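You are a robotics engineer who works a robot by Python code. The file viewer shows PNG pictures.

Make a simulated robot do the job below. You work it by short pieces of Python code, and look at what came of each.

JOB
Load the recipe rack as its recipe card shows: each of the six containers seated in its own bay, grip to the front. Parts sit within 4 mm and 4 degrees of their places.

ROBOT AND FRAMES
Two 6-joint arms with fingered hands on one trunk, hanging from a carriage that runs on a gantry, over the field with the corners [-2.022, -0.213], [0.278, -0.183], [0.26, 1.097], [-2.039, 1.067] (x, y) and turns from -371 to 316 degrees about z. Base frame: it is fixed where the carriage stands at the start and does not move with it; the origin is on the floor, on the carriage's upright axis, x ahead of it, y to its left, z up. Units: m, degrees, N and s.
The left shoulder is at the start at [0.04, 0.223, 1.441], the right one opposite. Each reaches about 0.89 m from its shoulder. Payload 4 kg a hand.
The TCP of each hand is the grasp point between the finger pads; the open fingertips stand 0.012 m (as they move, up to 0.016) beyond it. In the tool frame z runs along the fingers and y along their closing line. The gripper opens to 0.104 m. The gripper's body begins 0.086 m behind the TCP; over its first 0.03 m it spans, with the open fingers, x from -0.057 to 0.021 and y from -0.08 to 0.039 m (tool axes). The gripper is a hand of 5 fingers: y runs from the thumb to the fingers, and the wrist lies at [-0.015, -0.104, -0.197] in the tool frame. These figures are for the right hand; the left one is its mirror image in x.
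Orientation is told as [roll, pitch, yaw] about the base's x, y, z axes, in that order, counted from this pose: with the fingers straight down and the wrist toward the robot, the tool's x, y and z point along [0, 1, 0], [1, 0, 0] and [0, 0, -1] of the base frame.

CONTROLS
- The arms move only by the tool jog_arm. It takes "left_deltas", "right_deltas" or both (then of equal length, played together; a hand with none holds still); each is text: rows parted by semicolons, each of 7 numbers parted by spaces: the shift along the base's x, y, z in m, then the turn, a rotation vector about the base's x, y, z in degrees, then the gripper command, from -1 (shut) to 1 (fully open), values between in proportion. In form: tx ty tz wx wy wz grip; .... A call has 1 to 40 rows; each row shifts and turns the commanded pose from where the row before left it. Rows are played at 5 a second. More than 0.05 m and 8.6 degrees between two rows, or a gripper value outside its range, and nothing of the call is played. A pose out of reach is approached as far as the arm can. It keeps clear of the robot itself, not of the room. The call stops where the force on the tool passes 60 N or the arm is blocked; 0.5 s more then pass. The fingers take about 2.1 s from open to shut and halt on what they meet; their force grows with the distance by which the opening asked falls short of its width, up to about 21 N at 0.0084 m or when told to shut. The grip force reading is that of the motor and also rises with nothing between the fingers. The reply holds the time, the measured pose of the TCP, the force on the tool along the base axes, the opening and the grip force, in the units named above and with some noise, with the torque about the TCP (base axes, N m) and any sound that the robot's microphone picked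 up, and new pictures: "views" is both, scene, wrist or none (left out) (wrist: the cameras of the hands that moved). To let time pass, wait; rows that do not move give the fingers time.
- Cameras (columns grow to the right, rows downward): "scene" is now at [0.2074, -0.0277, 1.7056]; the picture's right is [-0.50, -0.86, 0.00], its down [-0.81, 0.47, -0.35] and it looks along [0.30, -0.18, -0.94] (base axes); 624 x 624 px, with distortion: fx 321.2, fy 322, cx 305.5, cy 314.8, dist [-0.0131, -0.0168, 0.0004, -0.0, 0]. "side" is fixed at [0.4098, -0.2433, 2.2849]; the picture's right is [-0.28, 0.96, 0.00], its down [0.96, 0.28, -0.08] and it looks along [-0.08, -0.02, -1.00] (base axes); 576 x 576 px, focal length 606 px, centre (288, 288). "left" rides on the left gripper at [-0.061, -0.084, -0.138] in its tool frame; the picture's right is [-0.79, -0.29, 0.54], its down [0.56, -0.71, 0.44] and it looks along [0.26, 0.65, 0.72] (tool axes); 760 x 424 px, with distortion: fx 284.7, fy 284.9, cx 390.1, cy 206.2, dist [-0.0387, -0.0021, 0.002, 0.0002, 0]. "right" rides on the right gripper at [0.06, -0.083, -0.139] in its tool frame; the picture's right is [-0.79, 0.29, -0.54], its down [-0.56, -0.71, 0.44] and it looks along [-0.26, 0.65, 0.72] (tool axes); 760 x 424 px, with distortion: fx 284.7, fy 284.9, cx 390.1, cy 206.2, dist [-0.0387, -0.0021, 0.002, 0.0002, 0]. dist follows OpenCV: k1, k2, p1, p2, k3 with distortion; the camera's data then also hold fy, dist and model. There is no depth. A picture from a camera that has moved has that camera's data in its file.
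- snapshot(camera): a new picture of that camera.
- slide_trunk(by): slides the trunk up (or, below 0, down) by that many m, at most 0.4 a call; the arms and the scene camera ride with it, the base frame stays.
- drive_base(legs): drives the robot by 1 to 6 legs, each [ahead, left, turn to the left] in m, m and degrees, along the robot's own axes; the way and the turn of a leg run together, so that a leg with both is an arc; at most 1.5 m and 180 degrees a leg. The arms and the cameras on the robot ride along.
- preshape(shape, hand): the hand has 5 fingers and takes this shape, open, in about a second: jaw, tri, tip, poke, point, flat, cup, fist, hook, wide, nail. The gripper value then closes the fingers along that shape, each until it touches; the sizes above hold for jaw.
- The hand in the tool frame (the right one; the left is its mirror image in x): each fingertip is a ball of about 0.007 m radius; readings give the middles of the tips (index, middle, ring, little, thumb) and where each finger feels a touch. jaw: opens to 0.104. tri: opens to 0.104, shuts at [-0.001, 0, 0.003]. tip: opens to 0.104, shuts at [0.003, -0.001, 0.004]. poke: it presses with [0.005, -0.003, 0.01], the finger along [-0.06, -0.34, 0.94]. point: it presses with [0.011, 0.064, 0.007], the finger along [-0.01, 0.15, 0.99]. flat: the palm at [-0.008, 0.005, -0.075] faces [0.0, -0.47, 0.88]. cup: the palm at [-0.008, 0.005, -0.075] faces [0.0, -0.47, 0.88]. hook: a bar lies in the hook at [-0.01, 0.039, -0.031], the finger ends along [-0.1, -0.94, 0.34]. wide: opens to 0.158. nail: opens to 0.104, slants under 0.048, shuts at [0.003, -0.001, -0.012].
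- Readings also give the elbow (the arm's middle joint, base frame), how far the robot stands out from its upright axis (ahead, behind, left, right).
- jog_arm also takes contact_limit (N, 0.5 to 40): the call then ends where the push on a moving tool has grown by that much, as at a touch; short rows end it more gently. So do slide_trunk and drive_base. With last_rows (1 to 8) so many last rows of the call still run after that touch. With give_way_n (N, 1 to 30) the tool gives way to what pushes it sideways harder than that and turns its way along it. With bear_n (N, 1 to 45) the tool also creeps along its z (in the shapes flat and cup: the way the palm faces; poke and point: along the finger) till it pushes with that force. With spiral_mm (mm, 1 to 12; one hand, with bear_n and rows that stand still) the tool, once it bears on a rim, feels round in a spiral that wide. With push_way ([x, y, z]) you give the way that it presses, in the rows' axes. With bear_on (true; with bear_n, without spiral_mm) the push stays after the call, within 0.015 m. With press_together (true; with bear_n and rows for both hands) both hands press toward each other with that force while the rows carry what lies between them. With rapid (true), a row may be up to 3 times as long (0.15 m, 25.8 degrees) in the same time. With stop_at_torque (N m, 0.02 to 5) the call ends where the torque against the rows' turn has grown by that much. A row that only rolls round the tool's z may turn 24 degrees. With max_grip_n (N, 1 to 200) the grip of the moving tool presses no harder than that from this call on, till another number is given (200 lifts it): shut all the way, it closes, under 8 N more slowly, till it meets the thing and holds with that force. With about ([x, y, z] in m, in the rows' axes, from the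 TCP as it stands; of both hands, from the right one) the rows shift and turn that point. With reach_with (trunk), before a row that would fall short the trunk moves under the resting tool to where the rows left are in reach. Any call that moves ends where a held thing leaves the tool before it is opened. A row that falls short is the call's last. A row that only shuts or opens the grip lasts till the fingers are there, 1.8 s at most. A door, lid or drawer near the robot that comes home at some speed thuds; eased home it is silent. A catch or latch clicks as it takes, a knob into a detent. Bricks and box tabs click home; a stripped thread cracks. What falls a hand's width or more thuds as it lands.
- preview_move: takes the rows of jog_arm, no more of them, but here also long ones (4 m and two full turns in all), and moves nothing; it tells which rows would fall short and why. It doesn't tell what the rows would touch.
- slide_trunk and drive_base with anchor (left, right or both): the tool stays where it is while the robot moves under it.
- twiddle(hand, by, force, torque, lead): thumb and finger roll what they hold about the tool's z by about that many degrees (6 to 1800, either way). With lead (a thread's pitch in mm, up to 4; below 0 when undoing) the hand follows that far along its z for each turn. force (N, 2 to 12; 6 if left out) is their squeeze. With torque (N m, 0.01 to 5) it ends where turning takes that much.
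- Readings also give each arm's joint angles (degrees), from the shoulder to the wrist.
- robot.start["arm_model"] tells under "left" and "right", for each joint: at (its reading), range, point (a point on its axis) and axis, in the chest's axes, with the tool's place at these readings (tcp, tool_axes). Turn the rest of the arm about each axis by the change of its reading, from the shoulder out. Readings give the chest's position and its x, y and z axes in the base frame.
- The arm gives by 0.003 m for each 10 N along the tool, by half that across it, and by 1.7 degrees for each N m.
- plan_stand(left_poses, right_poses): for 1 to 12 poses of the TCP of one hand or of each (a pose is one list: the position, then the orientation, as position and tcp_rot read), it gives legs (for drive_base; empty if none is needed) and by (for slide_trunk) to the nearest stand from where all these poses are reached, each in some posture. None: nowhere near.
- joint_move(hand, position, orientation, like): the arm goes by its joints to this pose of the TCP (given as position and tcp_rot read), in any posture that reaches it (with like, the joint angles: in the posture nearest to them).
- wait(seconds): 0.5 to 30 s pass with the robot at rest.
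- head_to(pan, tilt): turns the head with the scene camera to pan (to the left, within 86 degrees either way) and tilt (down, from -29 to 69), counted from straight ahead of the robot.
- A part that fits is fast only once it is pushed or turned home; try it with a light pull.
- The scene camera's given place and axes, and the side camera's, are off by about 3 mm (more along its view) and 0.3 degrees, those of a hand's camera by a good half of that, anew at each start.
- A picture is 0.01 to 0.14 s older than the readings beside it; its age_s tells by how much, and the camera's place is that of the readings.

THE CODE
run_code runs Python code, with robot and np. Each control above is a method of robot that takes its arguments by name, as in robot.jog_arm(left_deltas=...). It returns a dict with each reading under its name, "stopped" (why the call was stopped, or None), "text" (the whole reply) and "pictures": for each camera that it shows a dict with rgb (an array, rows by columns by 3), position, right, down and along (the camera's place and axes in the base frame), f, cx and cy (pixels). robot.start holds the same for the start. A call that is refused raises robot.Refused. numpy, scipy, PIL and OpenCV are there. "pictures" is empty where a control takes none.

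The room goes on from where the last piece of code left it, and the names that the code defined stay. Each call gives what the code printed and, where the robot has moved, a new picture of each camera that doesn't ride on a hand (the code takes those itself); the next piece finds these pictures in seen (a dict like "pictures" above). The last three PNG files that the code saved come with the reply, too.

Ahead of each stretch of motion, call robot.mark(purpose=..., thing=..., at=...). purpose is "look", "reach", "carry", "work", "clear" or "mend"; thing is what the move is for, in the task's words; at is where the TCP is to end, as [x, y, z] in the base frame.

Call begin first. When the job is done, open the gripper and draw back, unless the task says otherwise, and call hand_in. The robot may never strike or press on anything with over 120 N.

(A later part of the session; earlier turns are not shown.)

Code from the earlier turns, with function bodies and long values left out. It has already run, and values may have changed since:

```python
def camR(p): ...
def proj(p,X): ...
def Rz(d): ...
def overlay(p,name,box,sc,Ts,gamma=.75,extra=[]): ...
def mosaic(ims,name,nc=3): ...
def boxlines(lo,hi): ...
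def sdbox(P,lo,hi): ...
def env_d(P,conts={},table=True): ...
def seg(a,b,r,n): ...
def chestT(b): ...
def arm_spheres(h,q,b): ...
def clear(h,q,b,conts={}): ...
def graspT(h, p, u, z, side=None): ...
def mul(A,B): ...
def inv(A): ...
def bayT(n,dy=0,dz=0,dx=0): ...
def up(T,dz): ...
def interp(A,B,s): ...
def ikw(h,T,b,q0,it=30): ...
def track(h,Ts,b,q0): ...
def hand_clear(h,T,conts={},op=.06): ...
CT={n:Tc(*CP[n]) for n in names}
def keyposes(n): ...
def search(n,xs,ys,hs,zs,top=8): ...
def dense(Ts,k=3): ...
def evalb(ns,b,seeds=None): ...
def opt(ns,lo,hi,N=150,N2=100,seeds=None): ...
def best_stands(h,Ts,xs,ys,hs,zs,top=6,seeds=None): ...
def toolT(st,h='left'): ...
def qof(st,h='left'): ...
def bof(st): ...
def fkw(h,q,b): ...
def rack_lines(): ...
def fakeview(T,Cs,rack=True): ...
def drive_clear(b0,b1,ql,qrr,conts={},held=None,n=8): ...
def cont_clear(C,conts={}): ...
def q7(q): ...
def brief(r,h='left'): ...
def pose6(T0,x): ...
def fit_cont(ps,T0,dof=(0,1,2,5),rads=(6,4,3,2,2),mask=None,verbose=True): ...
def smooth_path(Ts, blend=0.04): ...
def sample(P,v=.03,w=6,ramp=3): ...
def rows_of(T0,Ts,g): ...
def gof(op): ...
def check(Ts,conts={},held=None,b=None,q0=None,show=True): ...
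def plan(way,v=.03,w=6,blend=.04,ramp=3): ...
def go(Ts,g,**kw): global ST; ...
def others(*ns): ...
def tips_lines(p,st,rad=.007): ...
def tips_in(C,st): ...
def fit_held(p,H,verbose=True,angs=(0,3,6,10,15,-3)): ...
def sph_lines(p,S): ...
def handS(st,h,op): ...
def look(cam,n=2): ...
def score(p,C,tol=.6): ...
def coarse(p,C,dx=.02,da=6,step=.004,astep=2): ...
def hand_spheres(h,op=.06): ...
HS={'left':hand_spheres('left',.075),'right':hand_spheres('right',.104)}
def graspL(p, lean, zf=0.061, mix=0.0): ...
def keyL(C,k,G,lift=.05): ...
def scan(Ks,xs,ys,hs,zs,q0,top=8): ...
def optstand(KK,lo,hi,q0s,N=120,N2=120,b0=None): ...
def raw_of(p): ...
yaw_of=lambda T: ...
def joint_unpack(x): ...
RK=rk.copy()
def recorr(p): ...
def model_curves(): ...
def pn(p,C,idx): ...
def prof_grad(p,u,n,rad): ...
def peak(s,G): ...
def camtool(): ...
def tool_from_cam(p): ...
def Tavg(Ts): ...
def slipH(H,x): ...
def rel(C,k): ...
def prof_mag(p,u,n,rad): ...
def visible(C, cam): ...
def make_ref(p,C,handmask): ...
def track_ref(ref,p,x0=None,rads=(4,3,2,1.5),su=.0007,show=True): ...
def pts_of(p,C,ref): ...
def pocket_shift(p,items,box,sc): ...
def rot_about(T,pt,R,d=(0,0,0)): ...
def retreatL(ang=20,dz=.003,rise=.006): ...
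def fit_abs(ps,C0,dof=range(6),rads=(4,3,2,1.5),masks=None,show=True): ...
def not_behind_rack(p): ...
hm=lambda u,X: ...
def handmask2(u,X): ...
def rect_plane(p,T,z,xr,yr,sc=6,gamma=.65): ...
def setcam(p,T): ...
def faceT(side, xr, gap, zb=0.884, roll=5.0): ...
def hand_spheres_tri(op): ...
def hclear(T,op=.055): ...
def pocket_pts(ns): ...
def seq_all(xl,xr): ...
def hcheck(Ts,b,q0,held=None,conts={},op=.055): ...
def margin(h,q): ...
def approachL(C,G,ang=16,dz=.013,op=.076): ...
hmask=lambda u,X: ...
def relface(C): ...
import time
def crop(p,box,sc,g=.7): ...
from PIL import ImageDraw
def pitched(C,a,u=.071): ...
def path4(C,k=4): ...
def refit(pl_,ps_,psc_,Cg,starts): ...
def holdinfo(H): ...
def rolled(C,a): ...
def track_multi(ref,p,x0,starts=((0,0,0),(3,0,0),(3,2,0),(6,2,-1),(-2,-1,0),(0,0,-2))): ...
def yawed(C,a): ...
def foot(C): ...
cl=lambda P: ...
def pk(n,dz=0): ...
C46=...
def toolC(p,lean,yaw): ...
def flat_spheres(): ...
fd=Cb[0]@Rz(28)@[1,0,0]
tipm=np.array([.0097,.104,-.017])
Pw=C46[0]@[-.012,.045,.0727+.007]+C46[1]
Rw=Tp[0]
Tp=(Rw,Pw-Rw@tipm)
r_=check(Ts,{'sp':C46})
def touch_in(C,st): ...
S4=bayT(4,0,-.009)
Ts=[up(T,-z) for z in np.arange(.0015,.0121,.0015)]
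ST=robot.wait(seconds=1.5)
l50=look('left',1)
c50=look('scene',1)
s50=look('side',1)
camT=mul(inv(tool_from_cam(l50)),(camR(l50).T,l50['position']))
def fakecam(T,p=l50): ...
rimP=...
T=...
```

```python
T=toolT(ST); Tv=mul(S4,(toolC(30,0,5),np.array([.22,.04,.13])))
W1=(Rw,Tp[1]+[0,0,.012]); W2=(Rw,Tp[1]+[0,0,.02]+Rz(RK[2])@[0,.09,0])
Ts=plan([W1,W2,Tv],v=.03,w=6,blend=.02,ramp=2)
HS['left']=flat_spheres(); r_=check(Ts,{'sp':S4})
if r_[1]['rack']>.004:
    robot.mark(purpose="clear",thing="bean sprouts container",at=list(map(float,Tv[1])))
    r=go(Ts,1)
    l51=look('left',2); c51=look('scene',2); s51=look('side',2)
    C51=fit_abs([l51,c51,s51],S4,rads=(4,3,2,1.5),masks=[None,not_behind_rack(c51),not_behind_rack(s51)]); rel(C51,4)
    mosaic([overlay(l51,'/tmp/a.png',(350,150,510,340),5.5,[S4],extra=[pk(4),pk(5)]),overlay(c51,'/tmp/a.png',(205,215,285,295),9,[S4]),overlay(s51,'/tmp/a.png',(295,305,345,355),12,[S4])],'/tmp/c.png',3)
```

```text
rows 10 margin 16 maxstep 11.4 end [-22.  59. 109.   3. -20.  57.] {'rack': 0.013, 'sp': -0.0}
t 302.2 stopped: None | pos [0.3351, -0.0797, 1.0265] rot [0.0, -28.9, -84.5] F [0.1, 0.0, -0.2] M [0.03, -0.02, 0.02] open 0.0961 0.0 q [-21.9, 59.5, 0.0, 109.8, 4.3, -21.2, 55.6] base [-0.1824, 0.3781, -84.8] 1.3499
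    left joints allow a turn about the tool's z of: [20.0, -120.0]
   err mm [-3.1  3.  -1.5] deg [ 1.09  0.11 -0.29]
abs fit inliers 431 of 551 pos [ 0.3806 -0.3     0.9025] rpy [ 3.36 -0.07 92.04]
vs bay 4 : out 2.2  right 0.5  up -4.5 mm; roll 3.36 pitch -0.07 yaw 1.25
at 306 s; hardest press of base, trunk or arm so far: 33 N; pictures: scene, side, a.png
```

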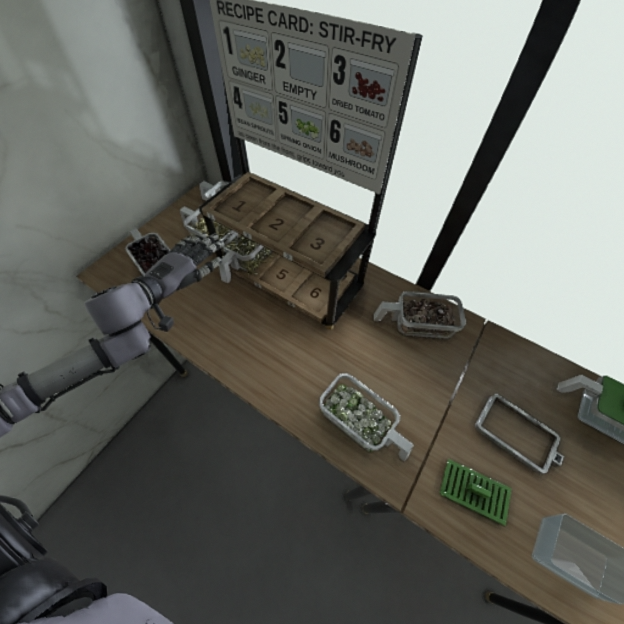

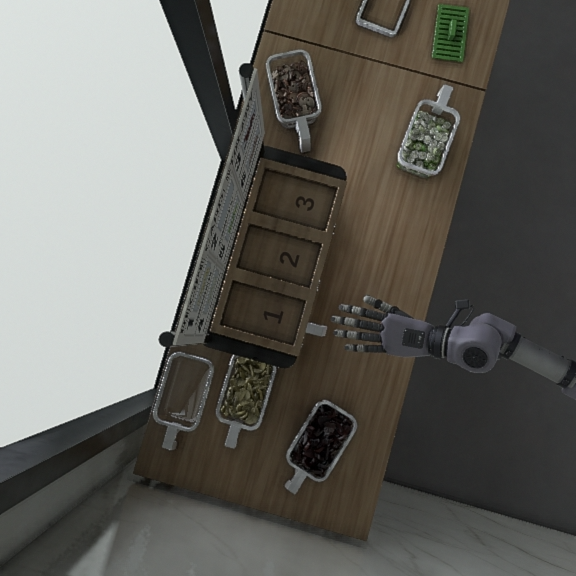

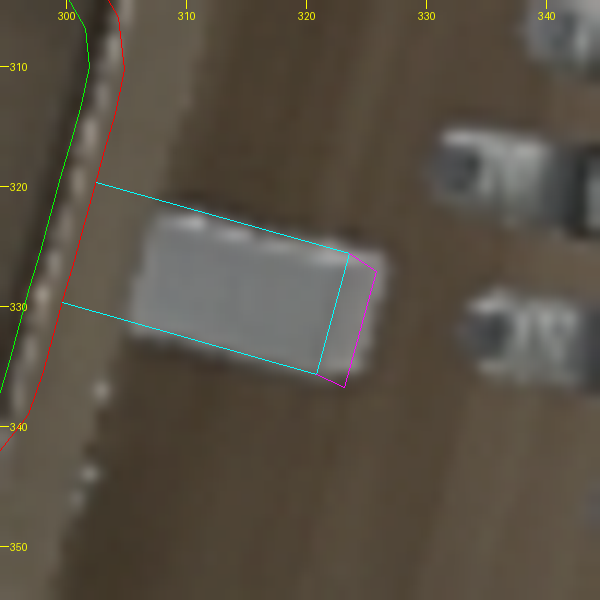

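View /tmp/c.png

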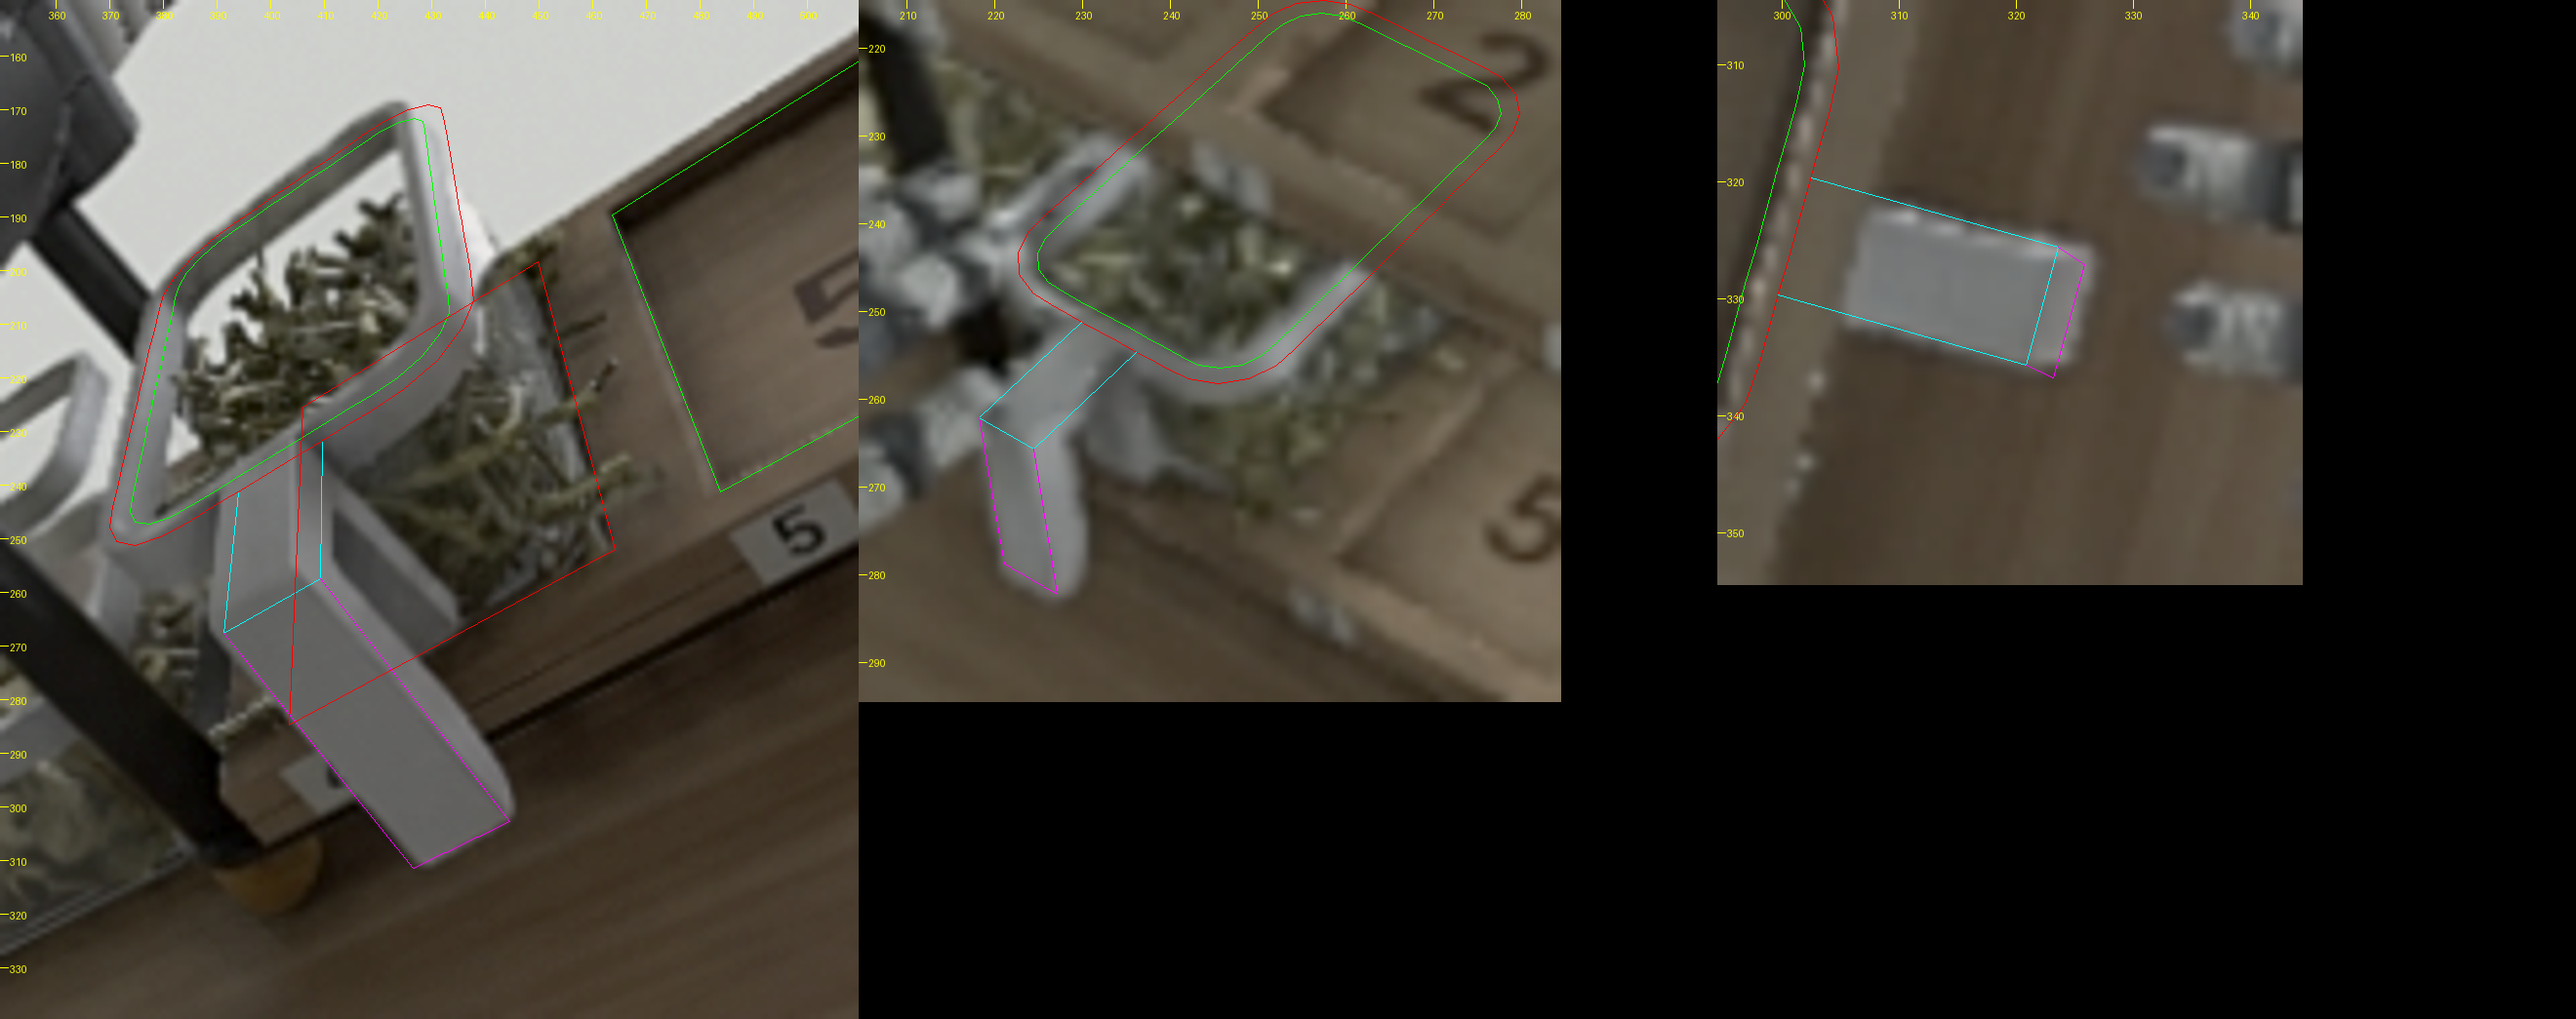

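```python
hist=[]
seq=[]
for i in range(14):
    time.sleep(3.3)
    p=look('left',1); p=setcam(p,(camR(l51).T,l51['position'])); p.pop('lab',None); seq.append(p)
Cp=C51
for p in [l51]+seq:
    Cp=fit_abs([p],Cp,rads=(2,1.5),show=False); rel(Cp,4)
mosaic([crop(p,(400,180,490,280),6) for p in [l51]+seq[1::2]],'/tmp/c.png',4)
```

```text
vs bay 4 : out 3.9  right 1.0  up -3.9 mm; roll 3.90 pitch -0.19 yaw 1.48
vs bay 4 : out 3.6  right 0.9  up -4.2 mm; roll 3.44 pitch -0.27 yaw 1.50
vs bay 4 : out 3.6  right 0.9  up -4.1 mm; roll 3.46 pitch -0.26 yaw 1.50
vs bay 4 : out 3.7  right 1.1  up -4.0 mm; roll 3.77 pitch -0.32 yaw 1.46
vs bay 4 : out 3.9  right 1.1  up -4.0 mm; roll 3.76 pitch -0.30 yaw 1.45
vs bay 4 : out 3.5  right 0.9  up -4.2 mm; roll 3.51 pitch -0.25 yaw 1.47
vs bay 4 : out 3.3  right 0.9  up -4.3 mm; roll 3.50 pitch -0.28 yaw 1.45
vs bay 4 : out 3.5  right 0.9  up -4.4 mm; roll 3.48 pitch -0.26 yaw 1.45
vs bay 4 : out 3.4  right 1.0  up -4.4 mm; roll 3.57 pitch -0.25 yaw 1.40
vs bay 4 : out 3.6  right 1.0  up -4.1 mm; roll 3.81 pitch -0.27 yaw 1.43
vs bay 4 : out 3.7  right 1.1  up -4.0 mm; roll 3.88 pitch -0.25 yaw 1.40
vs bay 4 : out 3.7  right 1.1  up -4.1 mm; roll 3.85 pitch -0.28 yaw 1.38
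vs bay 4 : out 8.2  right 2.4  up -0.5 mm; roll 1.85 pitch -1.44 yaw 1.81
vs bay 4 : out 18.1  right 8.3  up 3.9 mm; roll 3.36 pitch -1.93 yaw 0.88
vs bay 4 : out 22.6  right 10.3  up 5.6 mm; roll 3.77 pitch -1.99 yaw 0.88
at 360 s; hardest press of base, trunk or arm so far: 33 N; pictures: none, as the robot has not moved
```

View /tmp/c.png

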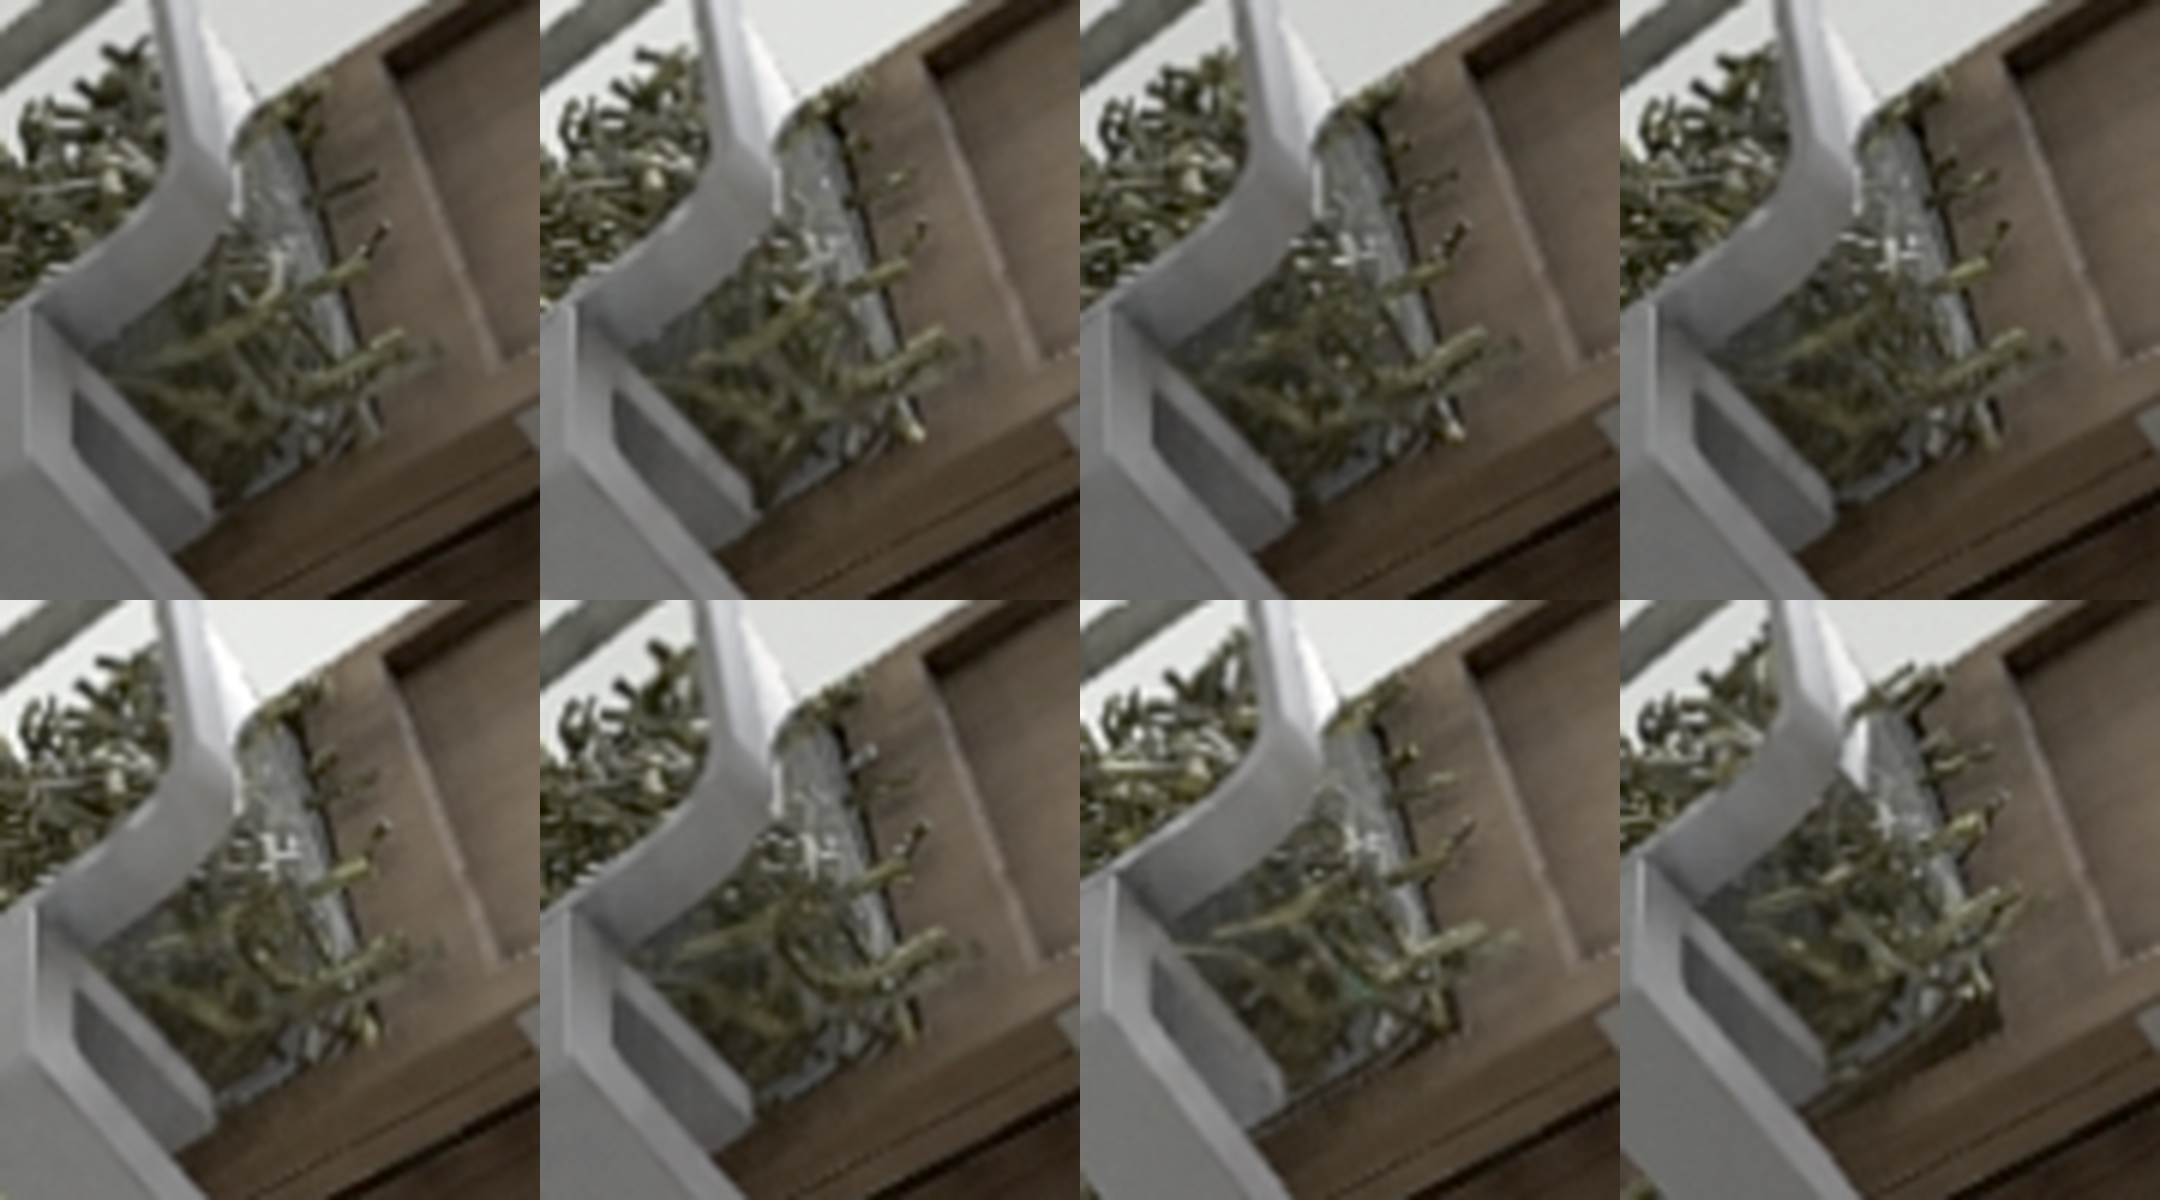

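```python
l52=look('left',1); s52=look('side',1); c52=look('scene',1)
C52=fit_abs([l52,c52,s52],pitched(bayT(4,0,0),-3),rads=(8,6,4,3,2,1.5),masks=[None,not_behind_rack(c52),not_behind_rack(s52)]); rel(C52,4)
mosaic([overlay(l52,'/tmp/a.png',(350,150,510,340),4.5,[C52],extra=[pk(4),pk(5)]),overlay(c52,'/tmp/a.png',(205,215,285,295),8,[C52]),overlay(s52,'/tmp/a.png',(295,305,345,355),10,[C52])],'/tmp/c.png',3)
```

```text
abs fit inliers 407 of 569 pos [ 0.3784 -0.3008  0.9062] rpy [ 4.4  -2.85 93.73]
vs bay 4 : out 1.3  right 2.7  up -0.8 mm; roll 4.40 pitch -2.85 yaw 2.94
at 365 s; hardest press of base, trunk or arm so far: 33 N; pictures: a.png
```

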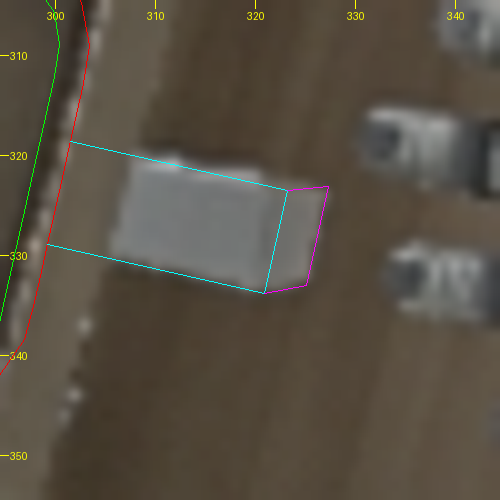

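View /tmp/c.png

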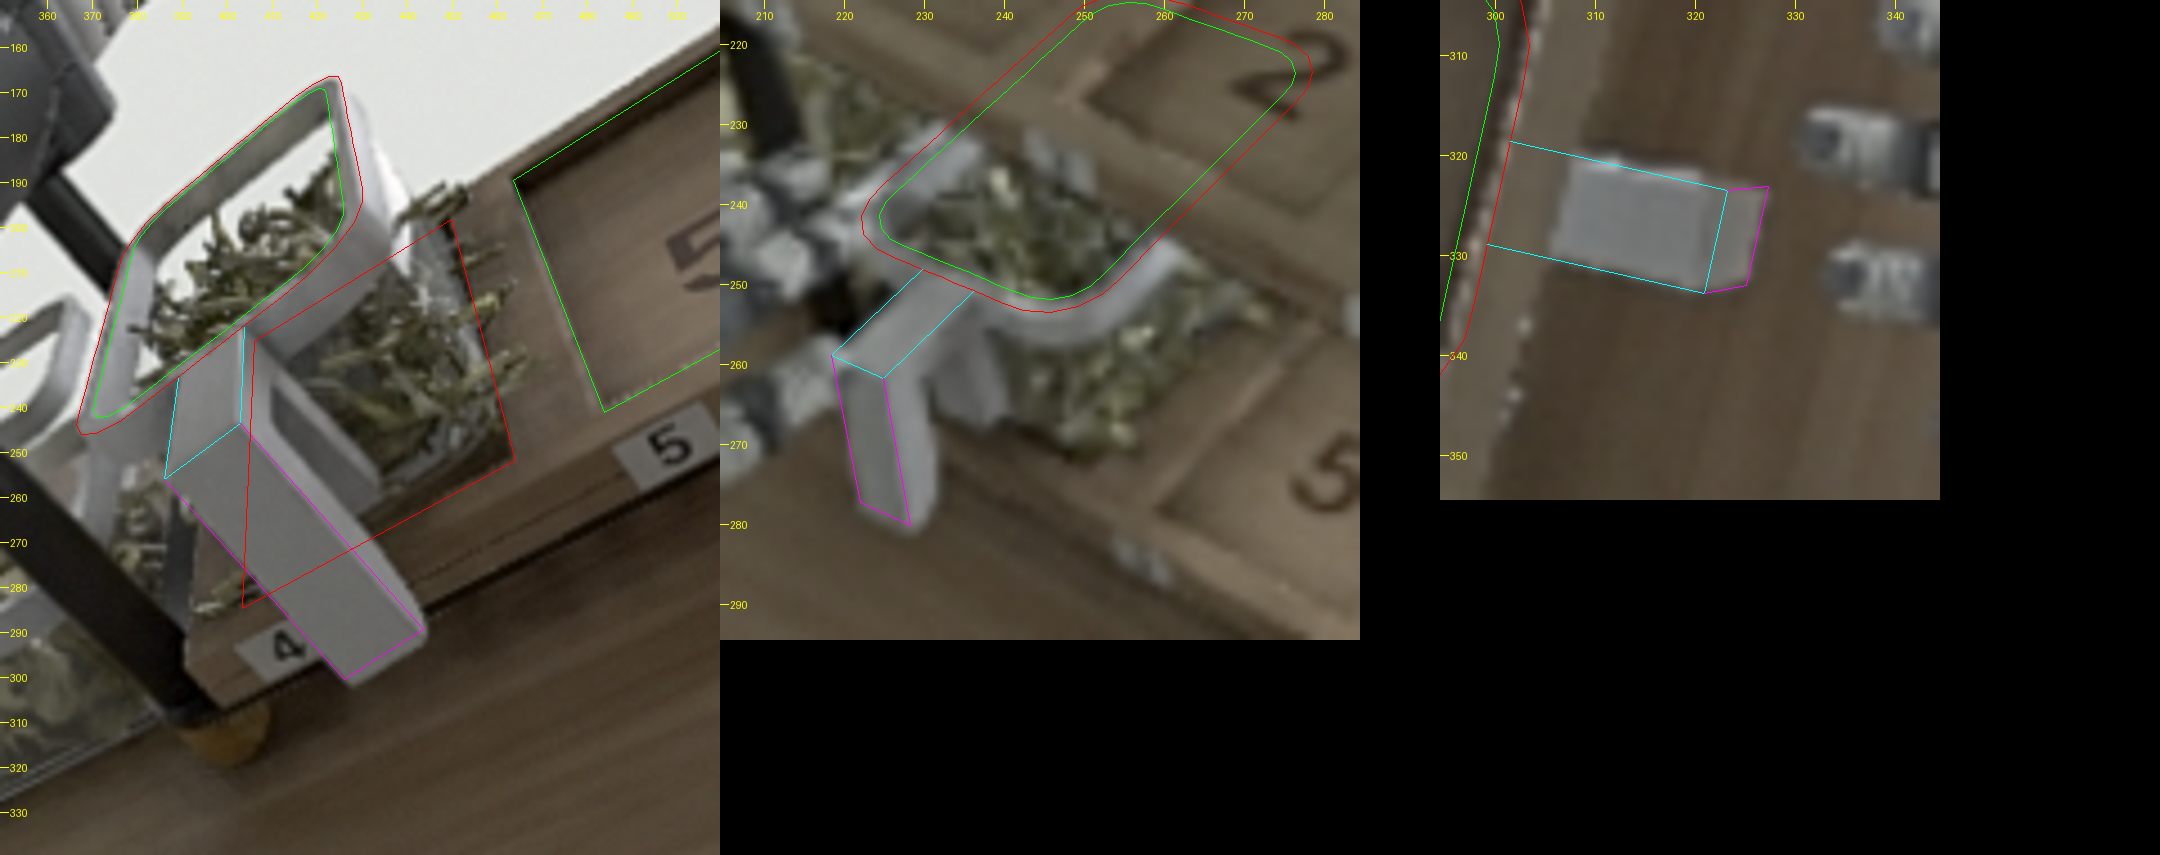

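```python
pics={k:v for k,v in globals().items() if isinstance(v,dict) and 'rgb' in v}
sides=[k for k,v in pics.items() if v['rgb'].shape[:2]==(576,576)]
print([(k,pics[k].get('st',{}).get('t')) for k in sides])
ims=[]
for k in ['S','d0','d2','dn','d9','d10']:
    if k in pics and pics[k]['rgb'].shape[:2]==(576,576):
        im=crop(pics[k],(255,40,475,190),4); ImageDraw.Draw(im).text((5,5),k,fill='red'); ims.append(im)
for k in ['d30','s52']:
    im=crop(pics[k],(255,40,475,190),4); ImageDraw.Draw(im).text((5,5),k,fill='red'); ims.append(im)
mosaic(ims,'/tmp/b.png',2)
```

```text
[('d2', None), ('d9', 40.6), ('d0', None), ('dn', None), ('d10', 40.6), ('d15', 80.5), ('d26', 127.6), ('ps', 203.9), ('d30', 127.6), ('dx', 183.4), ('d33', 203.9), ('s40', 224.2), ('s41', 227.1), ('s42', 227.1), ('s43', 241.7), ('s47', 270.6), ('s48', 275.2), ('s49', 286.4), ('s50', 297.1), ('s51', 302.2), ('s52', 302.2)]
at 365 s; hardest press of base, trunk or arm so far: 33 N; pictures: none, as the robot has not moved
```

View /tmp/b.png

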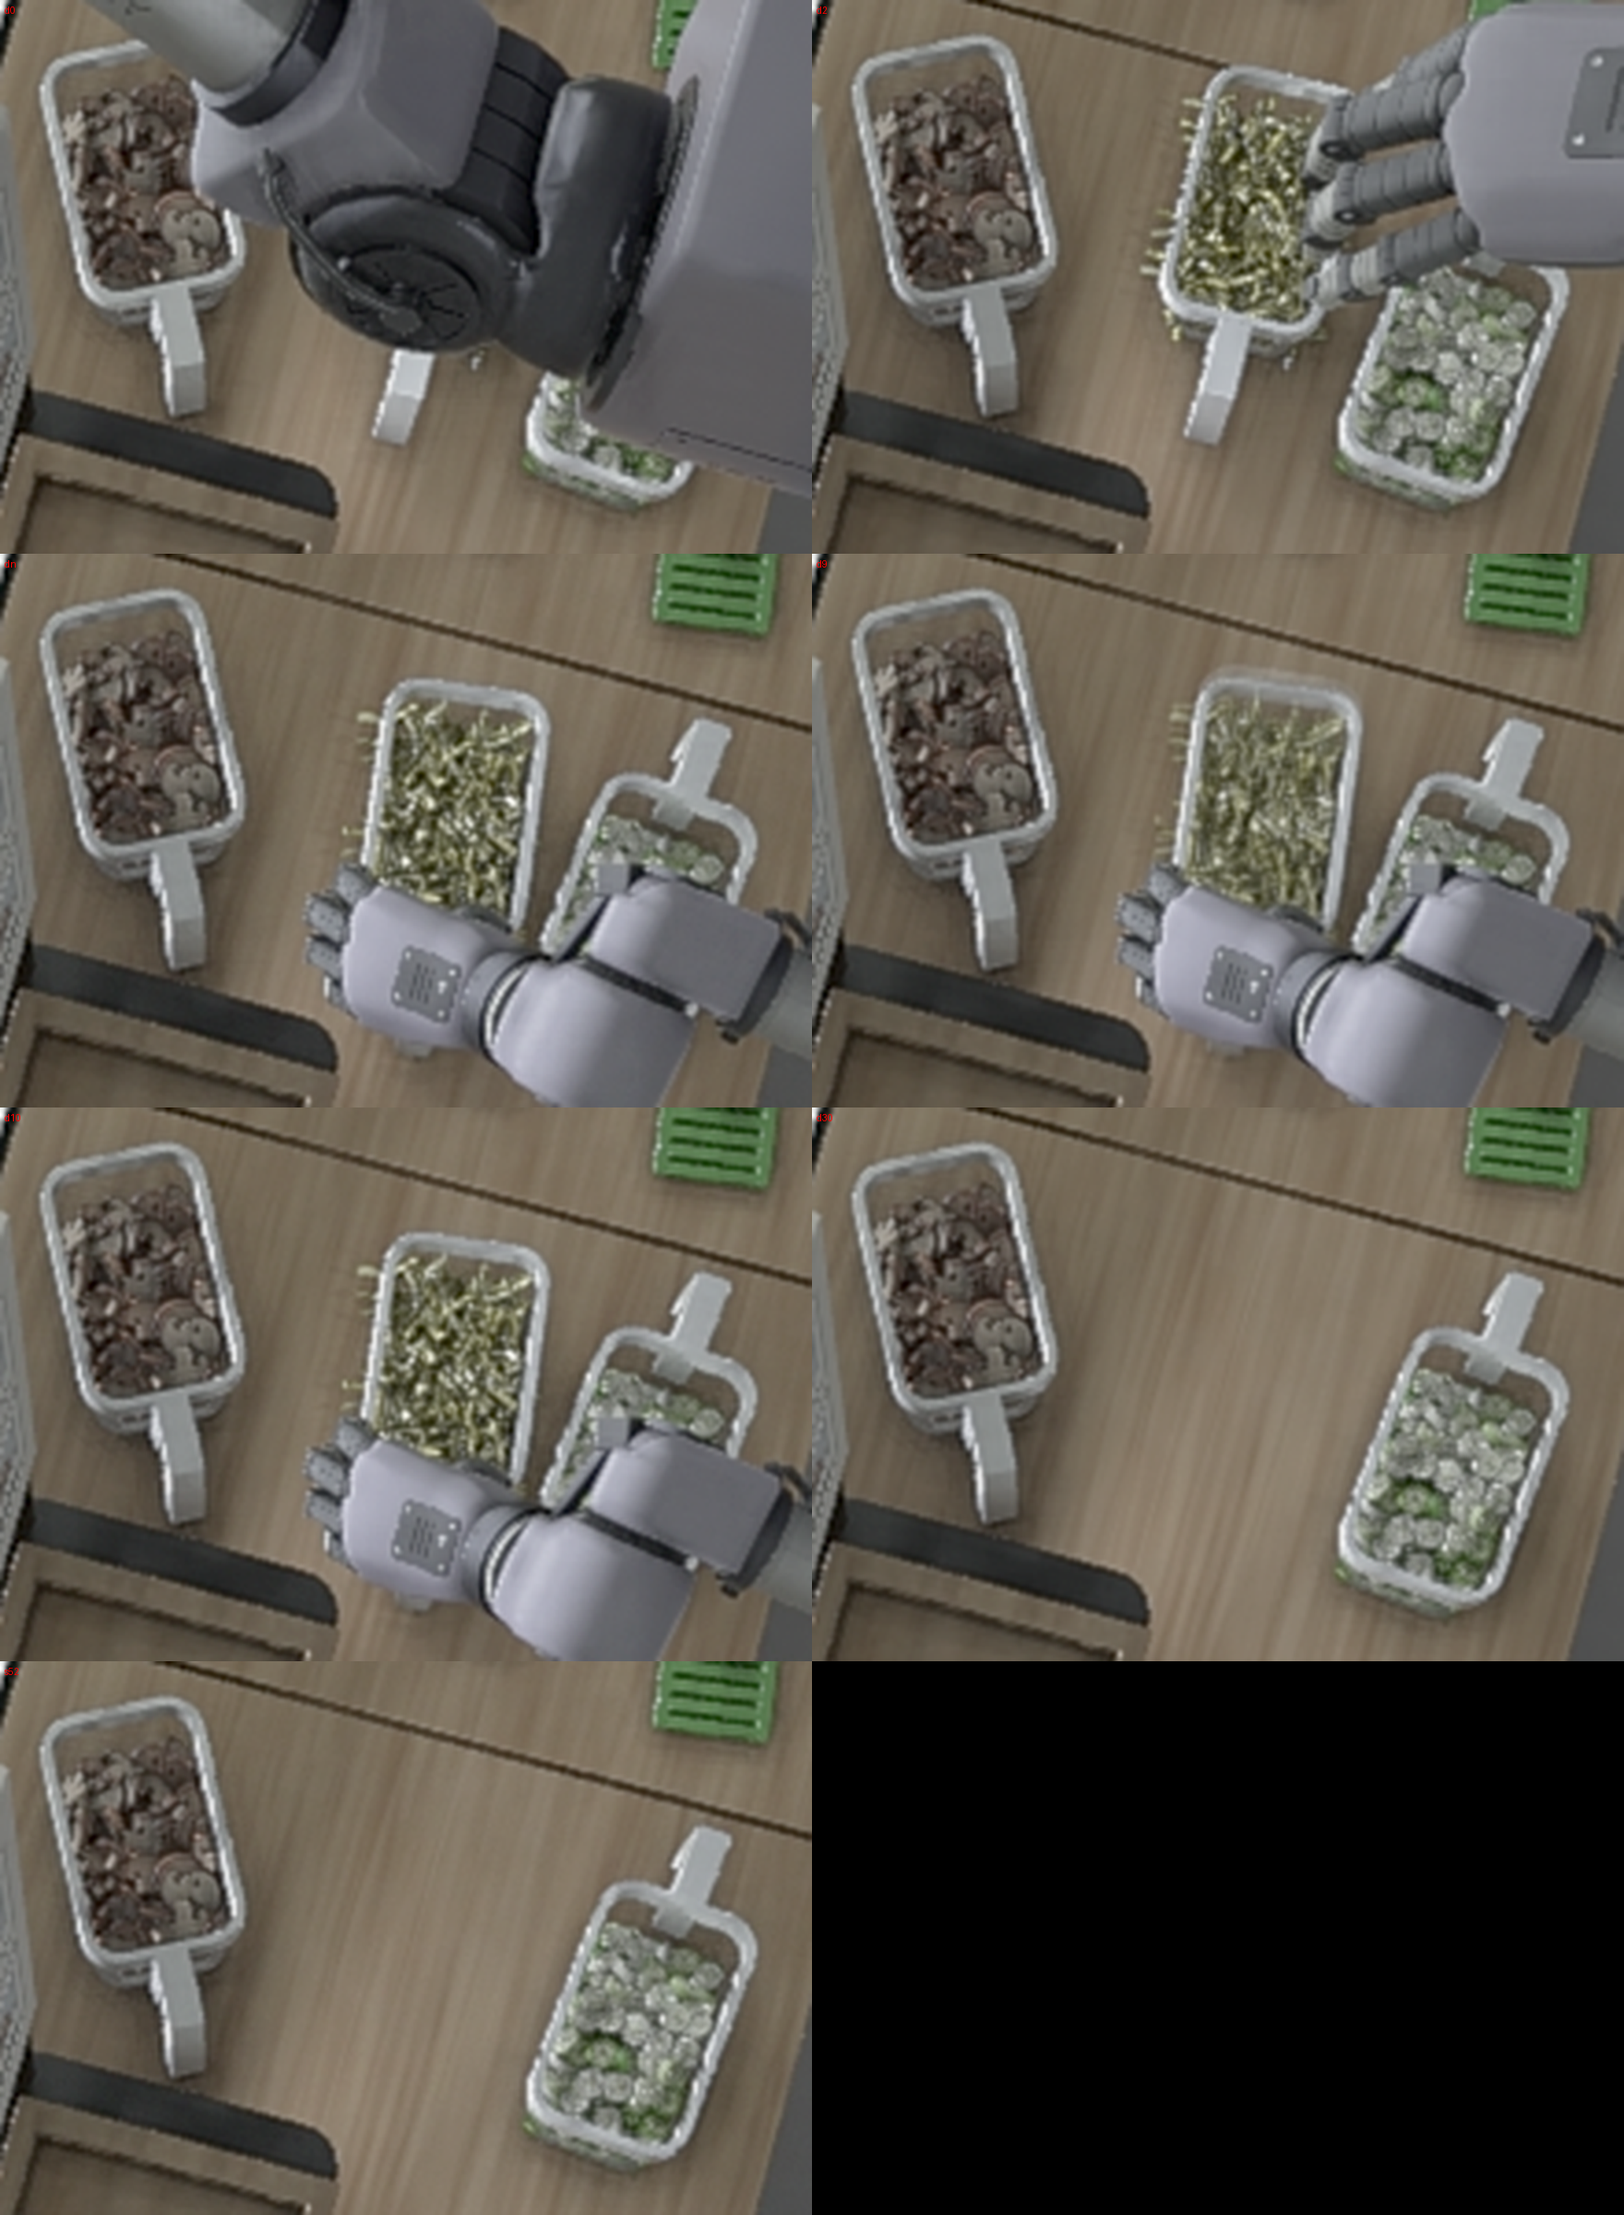

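```python
seen_t=set()
for k,v in pics.items():
    st=v.get('st')
    if st and st['t'] not in seen_t and v.get('cam')=='left':
        seen_t.add(st['t']); print(k,st['t'],st['left_position'],st['left_tcp_rot'],'F',st['left_contact_force'],st.get('left_mean force'),'M',st['left_wrist_torque'],st['left_opening'],st['left_grip_force'])
print(CT)
print(robot.start['text'][:1500])
```

```text
p 302.2 [0.3351, -0.0797, 1.0265] [0.0, -28.9, -84.5] F [0.1, 0.0, -0.2] None M [0.03, -0.02, 0.02] 0.0961 0.0
l3 22.4 [-0.0593, -0.1968, 1.1668] [-30.1, -0.3, -87.3] F [0.2, 0.0, -0.2] None M [-0.01, -0.02, -0.03] 0.1038 0.1
l4 24.6 [-0.0605, -0.1959, 0.9563] [-30.2, -0.1, -87.6] F [1.7, -0.2, 0.9] None M [0.03, 0.0, 0.04] 0.0555 0.0
l5 28.4 [-0.0643, -0.1975, 0.9244] [-29.7, 0.1, -87.6] F [-0.6, 0.3, 0.4] None M [-0.05, 0.04, -0.02] 0.013 20.7
l6 30.1 [-0.0629, -0.1994, 0.9494] [-29.8, 0.5, -87.5] F [0.2, -0.3, -2.1] [-0.02, 0.15, -2.0] M [-0.01, -0.15, 0.0] 0.0123 21.0
l7 31.3 [-0.0633, -0.1994, 0.9706] [-30.0, 0.2, -87.4] F [0.8, 0.2, -0.3] [0.53, 0.2, -1.07] M [-0.07, 0.05, 0.04] 0.0122 21.1
l8 35.9 [-0.0614, -0.199, 0.9394] [-30.3, -0.1, -87.4] F [1.9, 4.8, 10.4] [2.76, 4.2, 11.7] M [-0.22, 0.15, -0.02] 0.0125 20.9
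l9 40.6 [-0.063, -0.1981, 0.977] [-29.9, 0.0, -87.6] F [0.9, 0.1, 0.0] None M [0.02, 0.01, 0.02] 0.0501 0.0
l11 67.3 [-0.0407, -0.1765, 0.9734] [15.0, -20.1, -171.7] F [-0.4, 0.5, 0.6] None M [0.02, -0.01, 0.04] 0.0773 0.0
l12 70.2 [-0.0394, -0.1744, 0.9116] [14.9, -20.1, -171.6] F [-0.6, -0.5, -0.5] None M [0.04, 0.0, -0.01] 0.0773 0.0
l13 72.1 [-0.0391, -0.1741, 0.9113] [14.8, -19.8, -171.6] F [0.3, 1.1, 0.5] [-0.17, 0.05, 0.28] M [0.03, -0.1, 0.02] 0.0546 21.1
l14 73.7 [-0.0382, -0.1745, 0.9376] [15.0, -19.6, -171.6] F [0.2, -0.3, -3.1] [0.29, -0.13, -2.11] M [0.02, -0.24, 0.0] 0.0536 21.5
l15 80.5 [0.3765, -0.0154, 0.9683] [14.4, -20.3, -89.6] F [0.1, 1.1, -2.1] [-0.12, 0.29, -2.11] M [0.22, 0.02, -0.01] 0.052 21.1
l18 95.4 [0.3784, -0.198, 0.9685] [15.7, -18.2, -88.5] F [0.7, -0.1, -3.8] None M [0.3, 0.01, 0.01] 0.0504 20.8
l19 98.1 [0.3795, -0.1976, 0.9558] [16.6, -17.2, -88.2] F [-0.2, 0.3, 0.1] None M [0.07, 0.02, -0.02] 0.0499 20.8
l21 109.6 [0.3807, -0.195, 0.9522] [16.7, -17.3, -88.5] F [1.2, -0.1, 0.6] None M [0.16, -0.02, -0.05] 0.0491 20.7
l23 117.0 [0.3792, -0.1988, 0.9544] [19.4, -13.0, -88.3] F [3.3, 0.1, 1.6] None M [-0.01, 0.0, 0.03] 0.0482 21.5
l24 119.4 [0.3773, -0.1991, 0.9559] [19.4, -13.1, -88.4] F [0.2, 0.1, 0.8] [0.69, 0.37, 0.59] M [0.0, 0.0, -0.01] 0.0744 0.0
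l25 127.6 [0.3465, -0.0799, 1.0078] [19.4, -32.6, -88.6] F [0.1, -0.9, 0.0] None M [0.01, 0.04, 0.03] 0.0739 0.1
lx 183.4 [0.3481, -0.0796, 1.0074] [19.7, -32.7, -88.3] F [-0.1, 0.2, 0.7] None M [-0.01, 0.01, 0.02] 0.0739 0.0
l31 190.9 [0.3838, -0.1965, 0.9509] [2.0, -21.0, -88.1] F [0.2, 0.0, -0.2] None M [-0.02, 0.0, 0.02] 0.0838 0.0
l32 197.0 [0.3829, -0.1978, 0.9501] [1.9, -21.1, -88.2] F [-0.1, -1.0, -0.4] [0.19, -0.25, -0.01] M [0.03, 0.05, -0.03] 0.0649 3.0
l33 203.9 [0.2623, -0.1294, 0.9239] [-2.7, -21.3, 3.4] F [0.8, 0.4, -1.8] None M [0.06, 0.09, -0.24] 0.0513 20.8
l40 224.2 [0.2651, -0.1407, 0.9296] [7.2, -15.9, 10.2] F [0.0, -0.7, -4.3] None M [0.03, 0.14, -0.22] 0.0492 20.6
l42 227.1 [0.2652, -0.1219, 0.9288] [7.1, -16.0, 10.3] F [-0.4, 1.3, -2.5] None M [-0.02, 0.09, -0.26] 0.0492 21.3
l43 241.7 [0.3735, -0.0211, 0.9683] [22.7, -15.2, -79.6] F [-0.2, 0.4, -3.4] None M [0.23, 0.09, 0.2] 0.0479 20.9
l44 250.9 [0.3776, -0.1969, 0.9644] [19.7, -14.9, -88.2] F [-0.6, 0.9, -1.9] [0.28, 0.21, -2.53] M [0.23, 0.03, 0.21] 0.0476 20.9
l45 258.2 [0.3782, -0.1999, 0.9526] [16.4, -12.2, -88.8] F [1.0, 2.6, 0.1] None M [0.04, 0.04, 0.15] 0.0476 21.2
l46 264.9 [0.3754, -0.2016, 0.9548] [17.8, -7.9, -88.7] F [2.8, 5.8, 2.3] [2.12, 5.79, 1.71] M [-0.08, 0.08, 0.19] 0.0473 21.0
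l47 270.6 [0.2438, -0.1664, 0.9565] [0.6, -19.7, -61.9] F [-0.2, 0.5, 1.3] None M [-0.01, 0.0, 0.0] 0.0767 0.1
l48 275.2 [0.2439, -0.1668, 0.9568] [0.6, -19.7, -61.9] F [-0.5, -0.5, 0.2] None M [-0.03, 0.06, -0.01] 0.0961 0.1
l49 286.4 [0.2869, -0.2424, 0.9186] [-0.5, -21.0, -61.0] F [2.5, 0.2, 3.8] [1.73, -0.38, 4.08] M [-0.26, -0.08, 0.1] 0.0961 0.1
l50 297.1 [0.2894, -0.2426, 0.9125] [-0.5, -22.4, -60.7] F [1.1, 0.0, 3.2] [1.61, -0.35, 5.01] M [-0.21, -0.07, 0.13] 0.0961 0.0
{'sprouts': (array([[ 0.9899, -0.1417,  0.    ],
       [ 0.1417,  0.9899,  0.    ],
       [ 0.    ,  0.    ,  1.    ]]), array([-0.1442, -0.191 ,  0.8598])), 'onion': (array([[-0.9964, -0.0851,  0.    ],
       [ 0.0851, -0.9964,  0.    ],
       [ 0.    ,  0.    ,  1.    ]]), array([-0.1163, -0.0612,  0.8598])), 'mush': (array([[ 0.8745, -0.4849,  0.    ],
       [ 0.4849,  0.8745,  0.    ],
       [ 0.    ,  0.    ,  1.    ]]), array([-0.143 , -0.3929,  0.8598])), 'tomato': (array([[ 0.9641,  0.2654,  0.    ],
       [-0.2654,  0.9641,  0.    ],
       [ 0.    ,  0.    ,  1.    ]]), array([ 0.6102, -0.105 ,  0.8598])), 'ginger': (array([[ 1.    , -0.0037,  0.    ],
       [ 0.0037,  1.    ,  0.    ],
       [ 0.    ,  0.    ,  1.    ]]), array([ 0.5518, -0.2963,  0.8598])), 'empty': (array([[ 0.9998, -0.019 ,  0.    ],
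       [ 0.019 ,  0.9998,  0.    ],
       [ 0.    ,  0.    ,  1.    ]]), array([ 0.594 , -0.429 ,  0.8598]))}
t: 0.0
left_position: [0.636, -0.0499, 1.4814]
left_tcp_rot: [0.0, 0.0, 0.0]
left_contact_force: [0.2, 0.1, 0.3]
left_wrist_torque: [-0.02, 0.01, 0.0]
left_opening: 0.1039
left_grip_force: 0.1
left_shape: jaw
left_fingertips: [[-0.0114, 0.0586, 0.003], [0.0099, 0.0589, 0.0038], [0.0305, 0.0592, 0.0002], [0.0549, 0.0552, -0.0175], [0.0004, -0.0585, 0.0025]]
left_joint angles: [84.7, -22.5, 0.0, 62.1, 163.9, 111.3, -168.9]
left_elbow: [0.3575, 0.0941, 1.4456]
right_position: [0.4336, -0.4463, 1.4809]
right_tcp_rot: [0.0, -0.2, 0.0]
right_contact_force: [0.0, 0.4, -0.5]
right_wrist_torque: [0.0, -0.01, 0.01]
right_opening: 0.1036
right_grip_force: 0.1
right_shape: jaw
right_fingertips: [[0.011, 0.0577, 0.0027], [-0.01, 0.0592, 0.0038], [-0.0311, 0.0594, -0.0001], [-0.0548, 0.0549, -0.0179], [0.0003, -0.0594, 0.0013]]
right_joint angles: [16.6, 126.4, 0.0, 117.7, 113.6, -55.4, 27.0]
right_elbow: [0.0124, -0.5039, 1.649]
trunk travel left (down, up): [-0.614, 0.186]
robot x, y, heading: [0.0018, 0.0003, 0.1]
stands out: [0.711, 0.094, 0.296, 0.58]
chest position: [0.0, 0.0005, 1.4416]
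chest axes: [[1.0, 0.0, 0.0], [0.0, 1.0, 0.0], [0.0, 0.0, 1.0]]
head pan, tilt: [-30.3, 69.6]
at 365 s; hardest press of base, trunk or arm so far: 33 N; pictures: none, as the robot has not moved
```

```python
sq=[look('left',1) for i in range(3)]; s53=look('side',1); c53=look('scene',1)
l53=sq[-1]
C53=fit_abs([l53,c53,s53],C52,rads=(6,4,3,2,1.5),masks=[None,not_behind_rack(c53),not_behind_rack(s53)]); rel(C53,4)
mosaic([crop(p,(375,180,485,300),7,.55) for p in [l52]+sq],'/tmp/c.png',2)
```

```text
abs fit inliers 429 of 566 pos [ 0.3786 -0.3005  0.9062] rpy [ 4.45 -2.72 93.86]
vs bay 4 : out 1.6  right 2.6  up -0.8 mm; roll 4.45 pitch -2.72 yaw 3.07
at 371 s; hardest press of base, trunk or arm so far: 33 N; pictures: c.png
```

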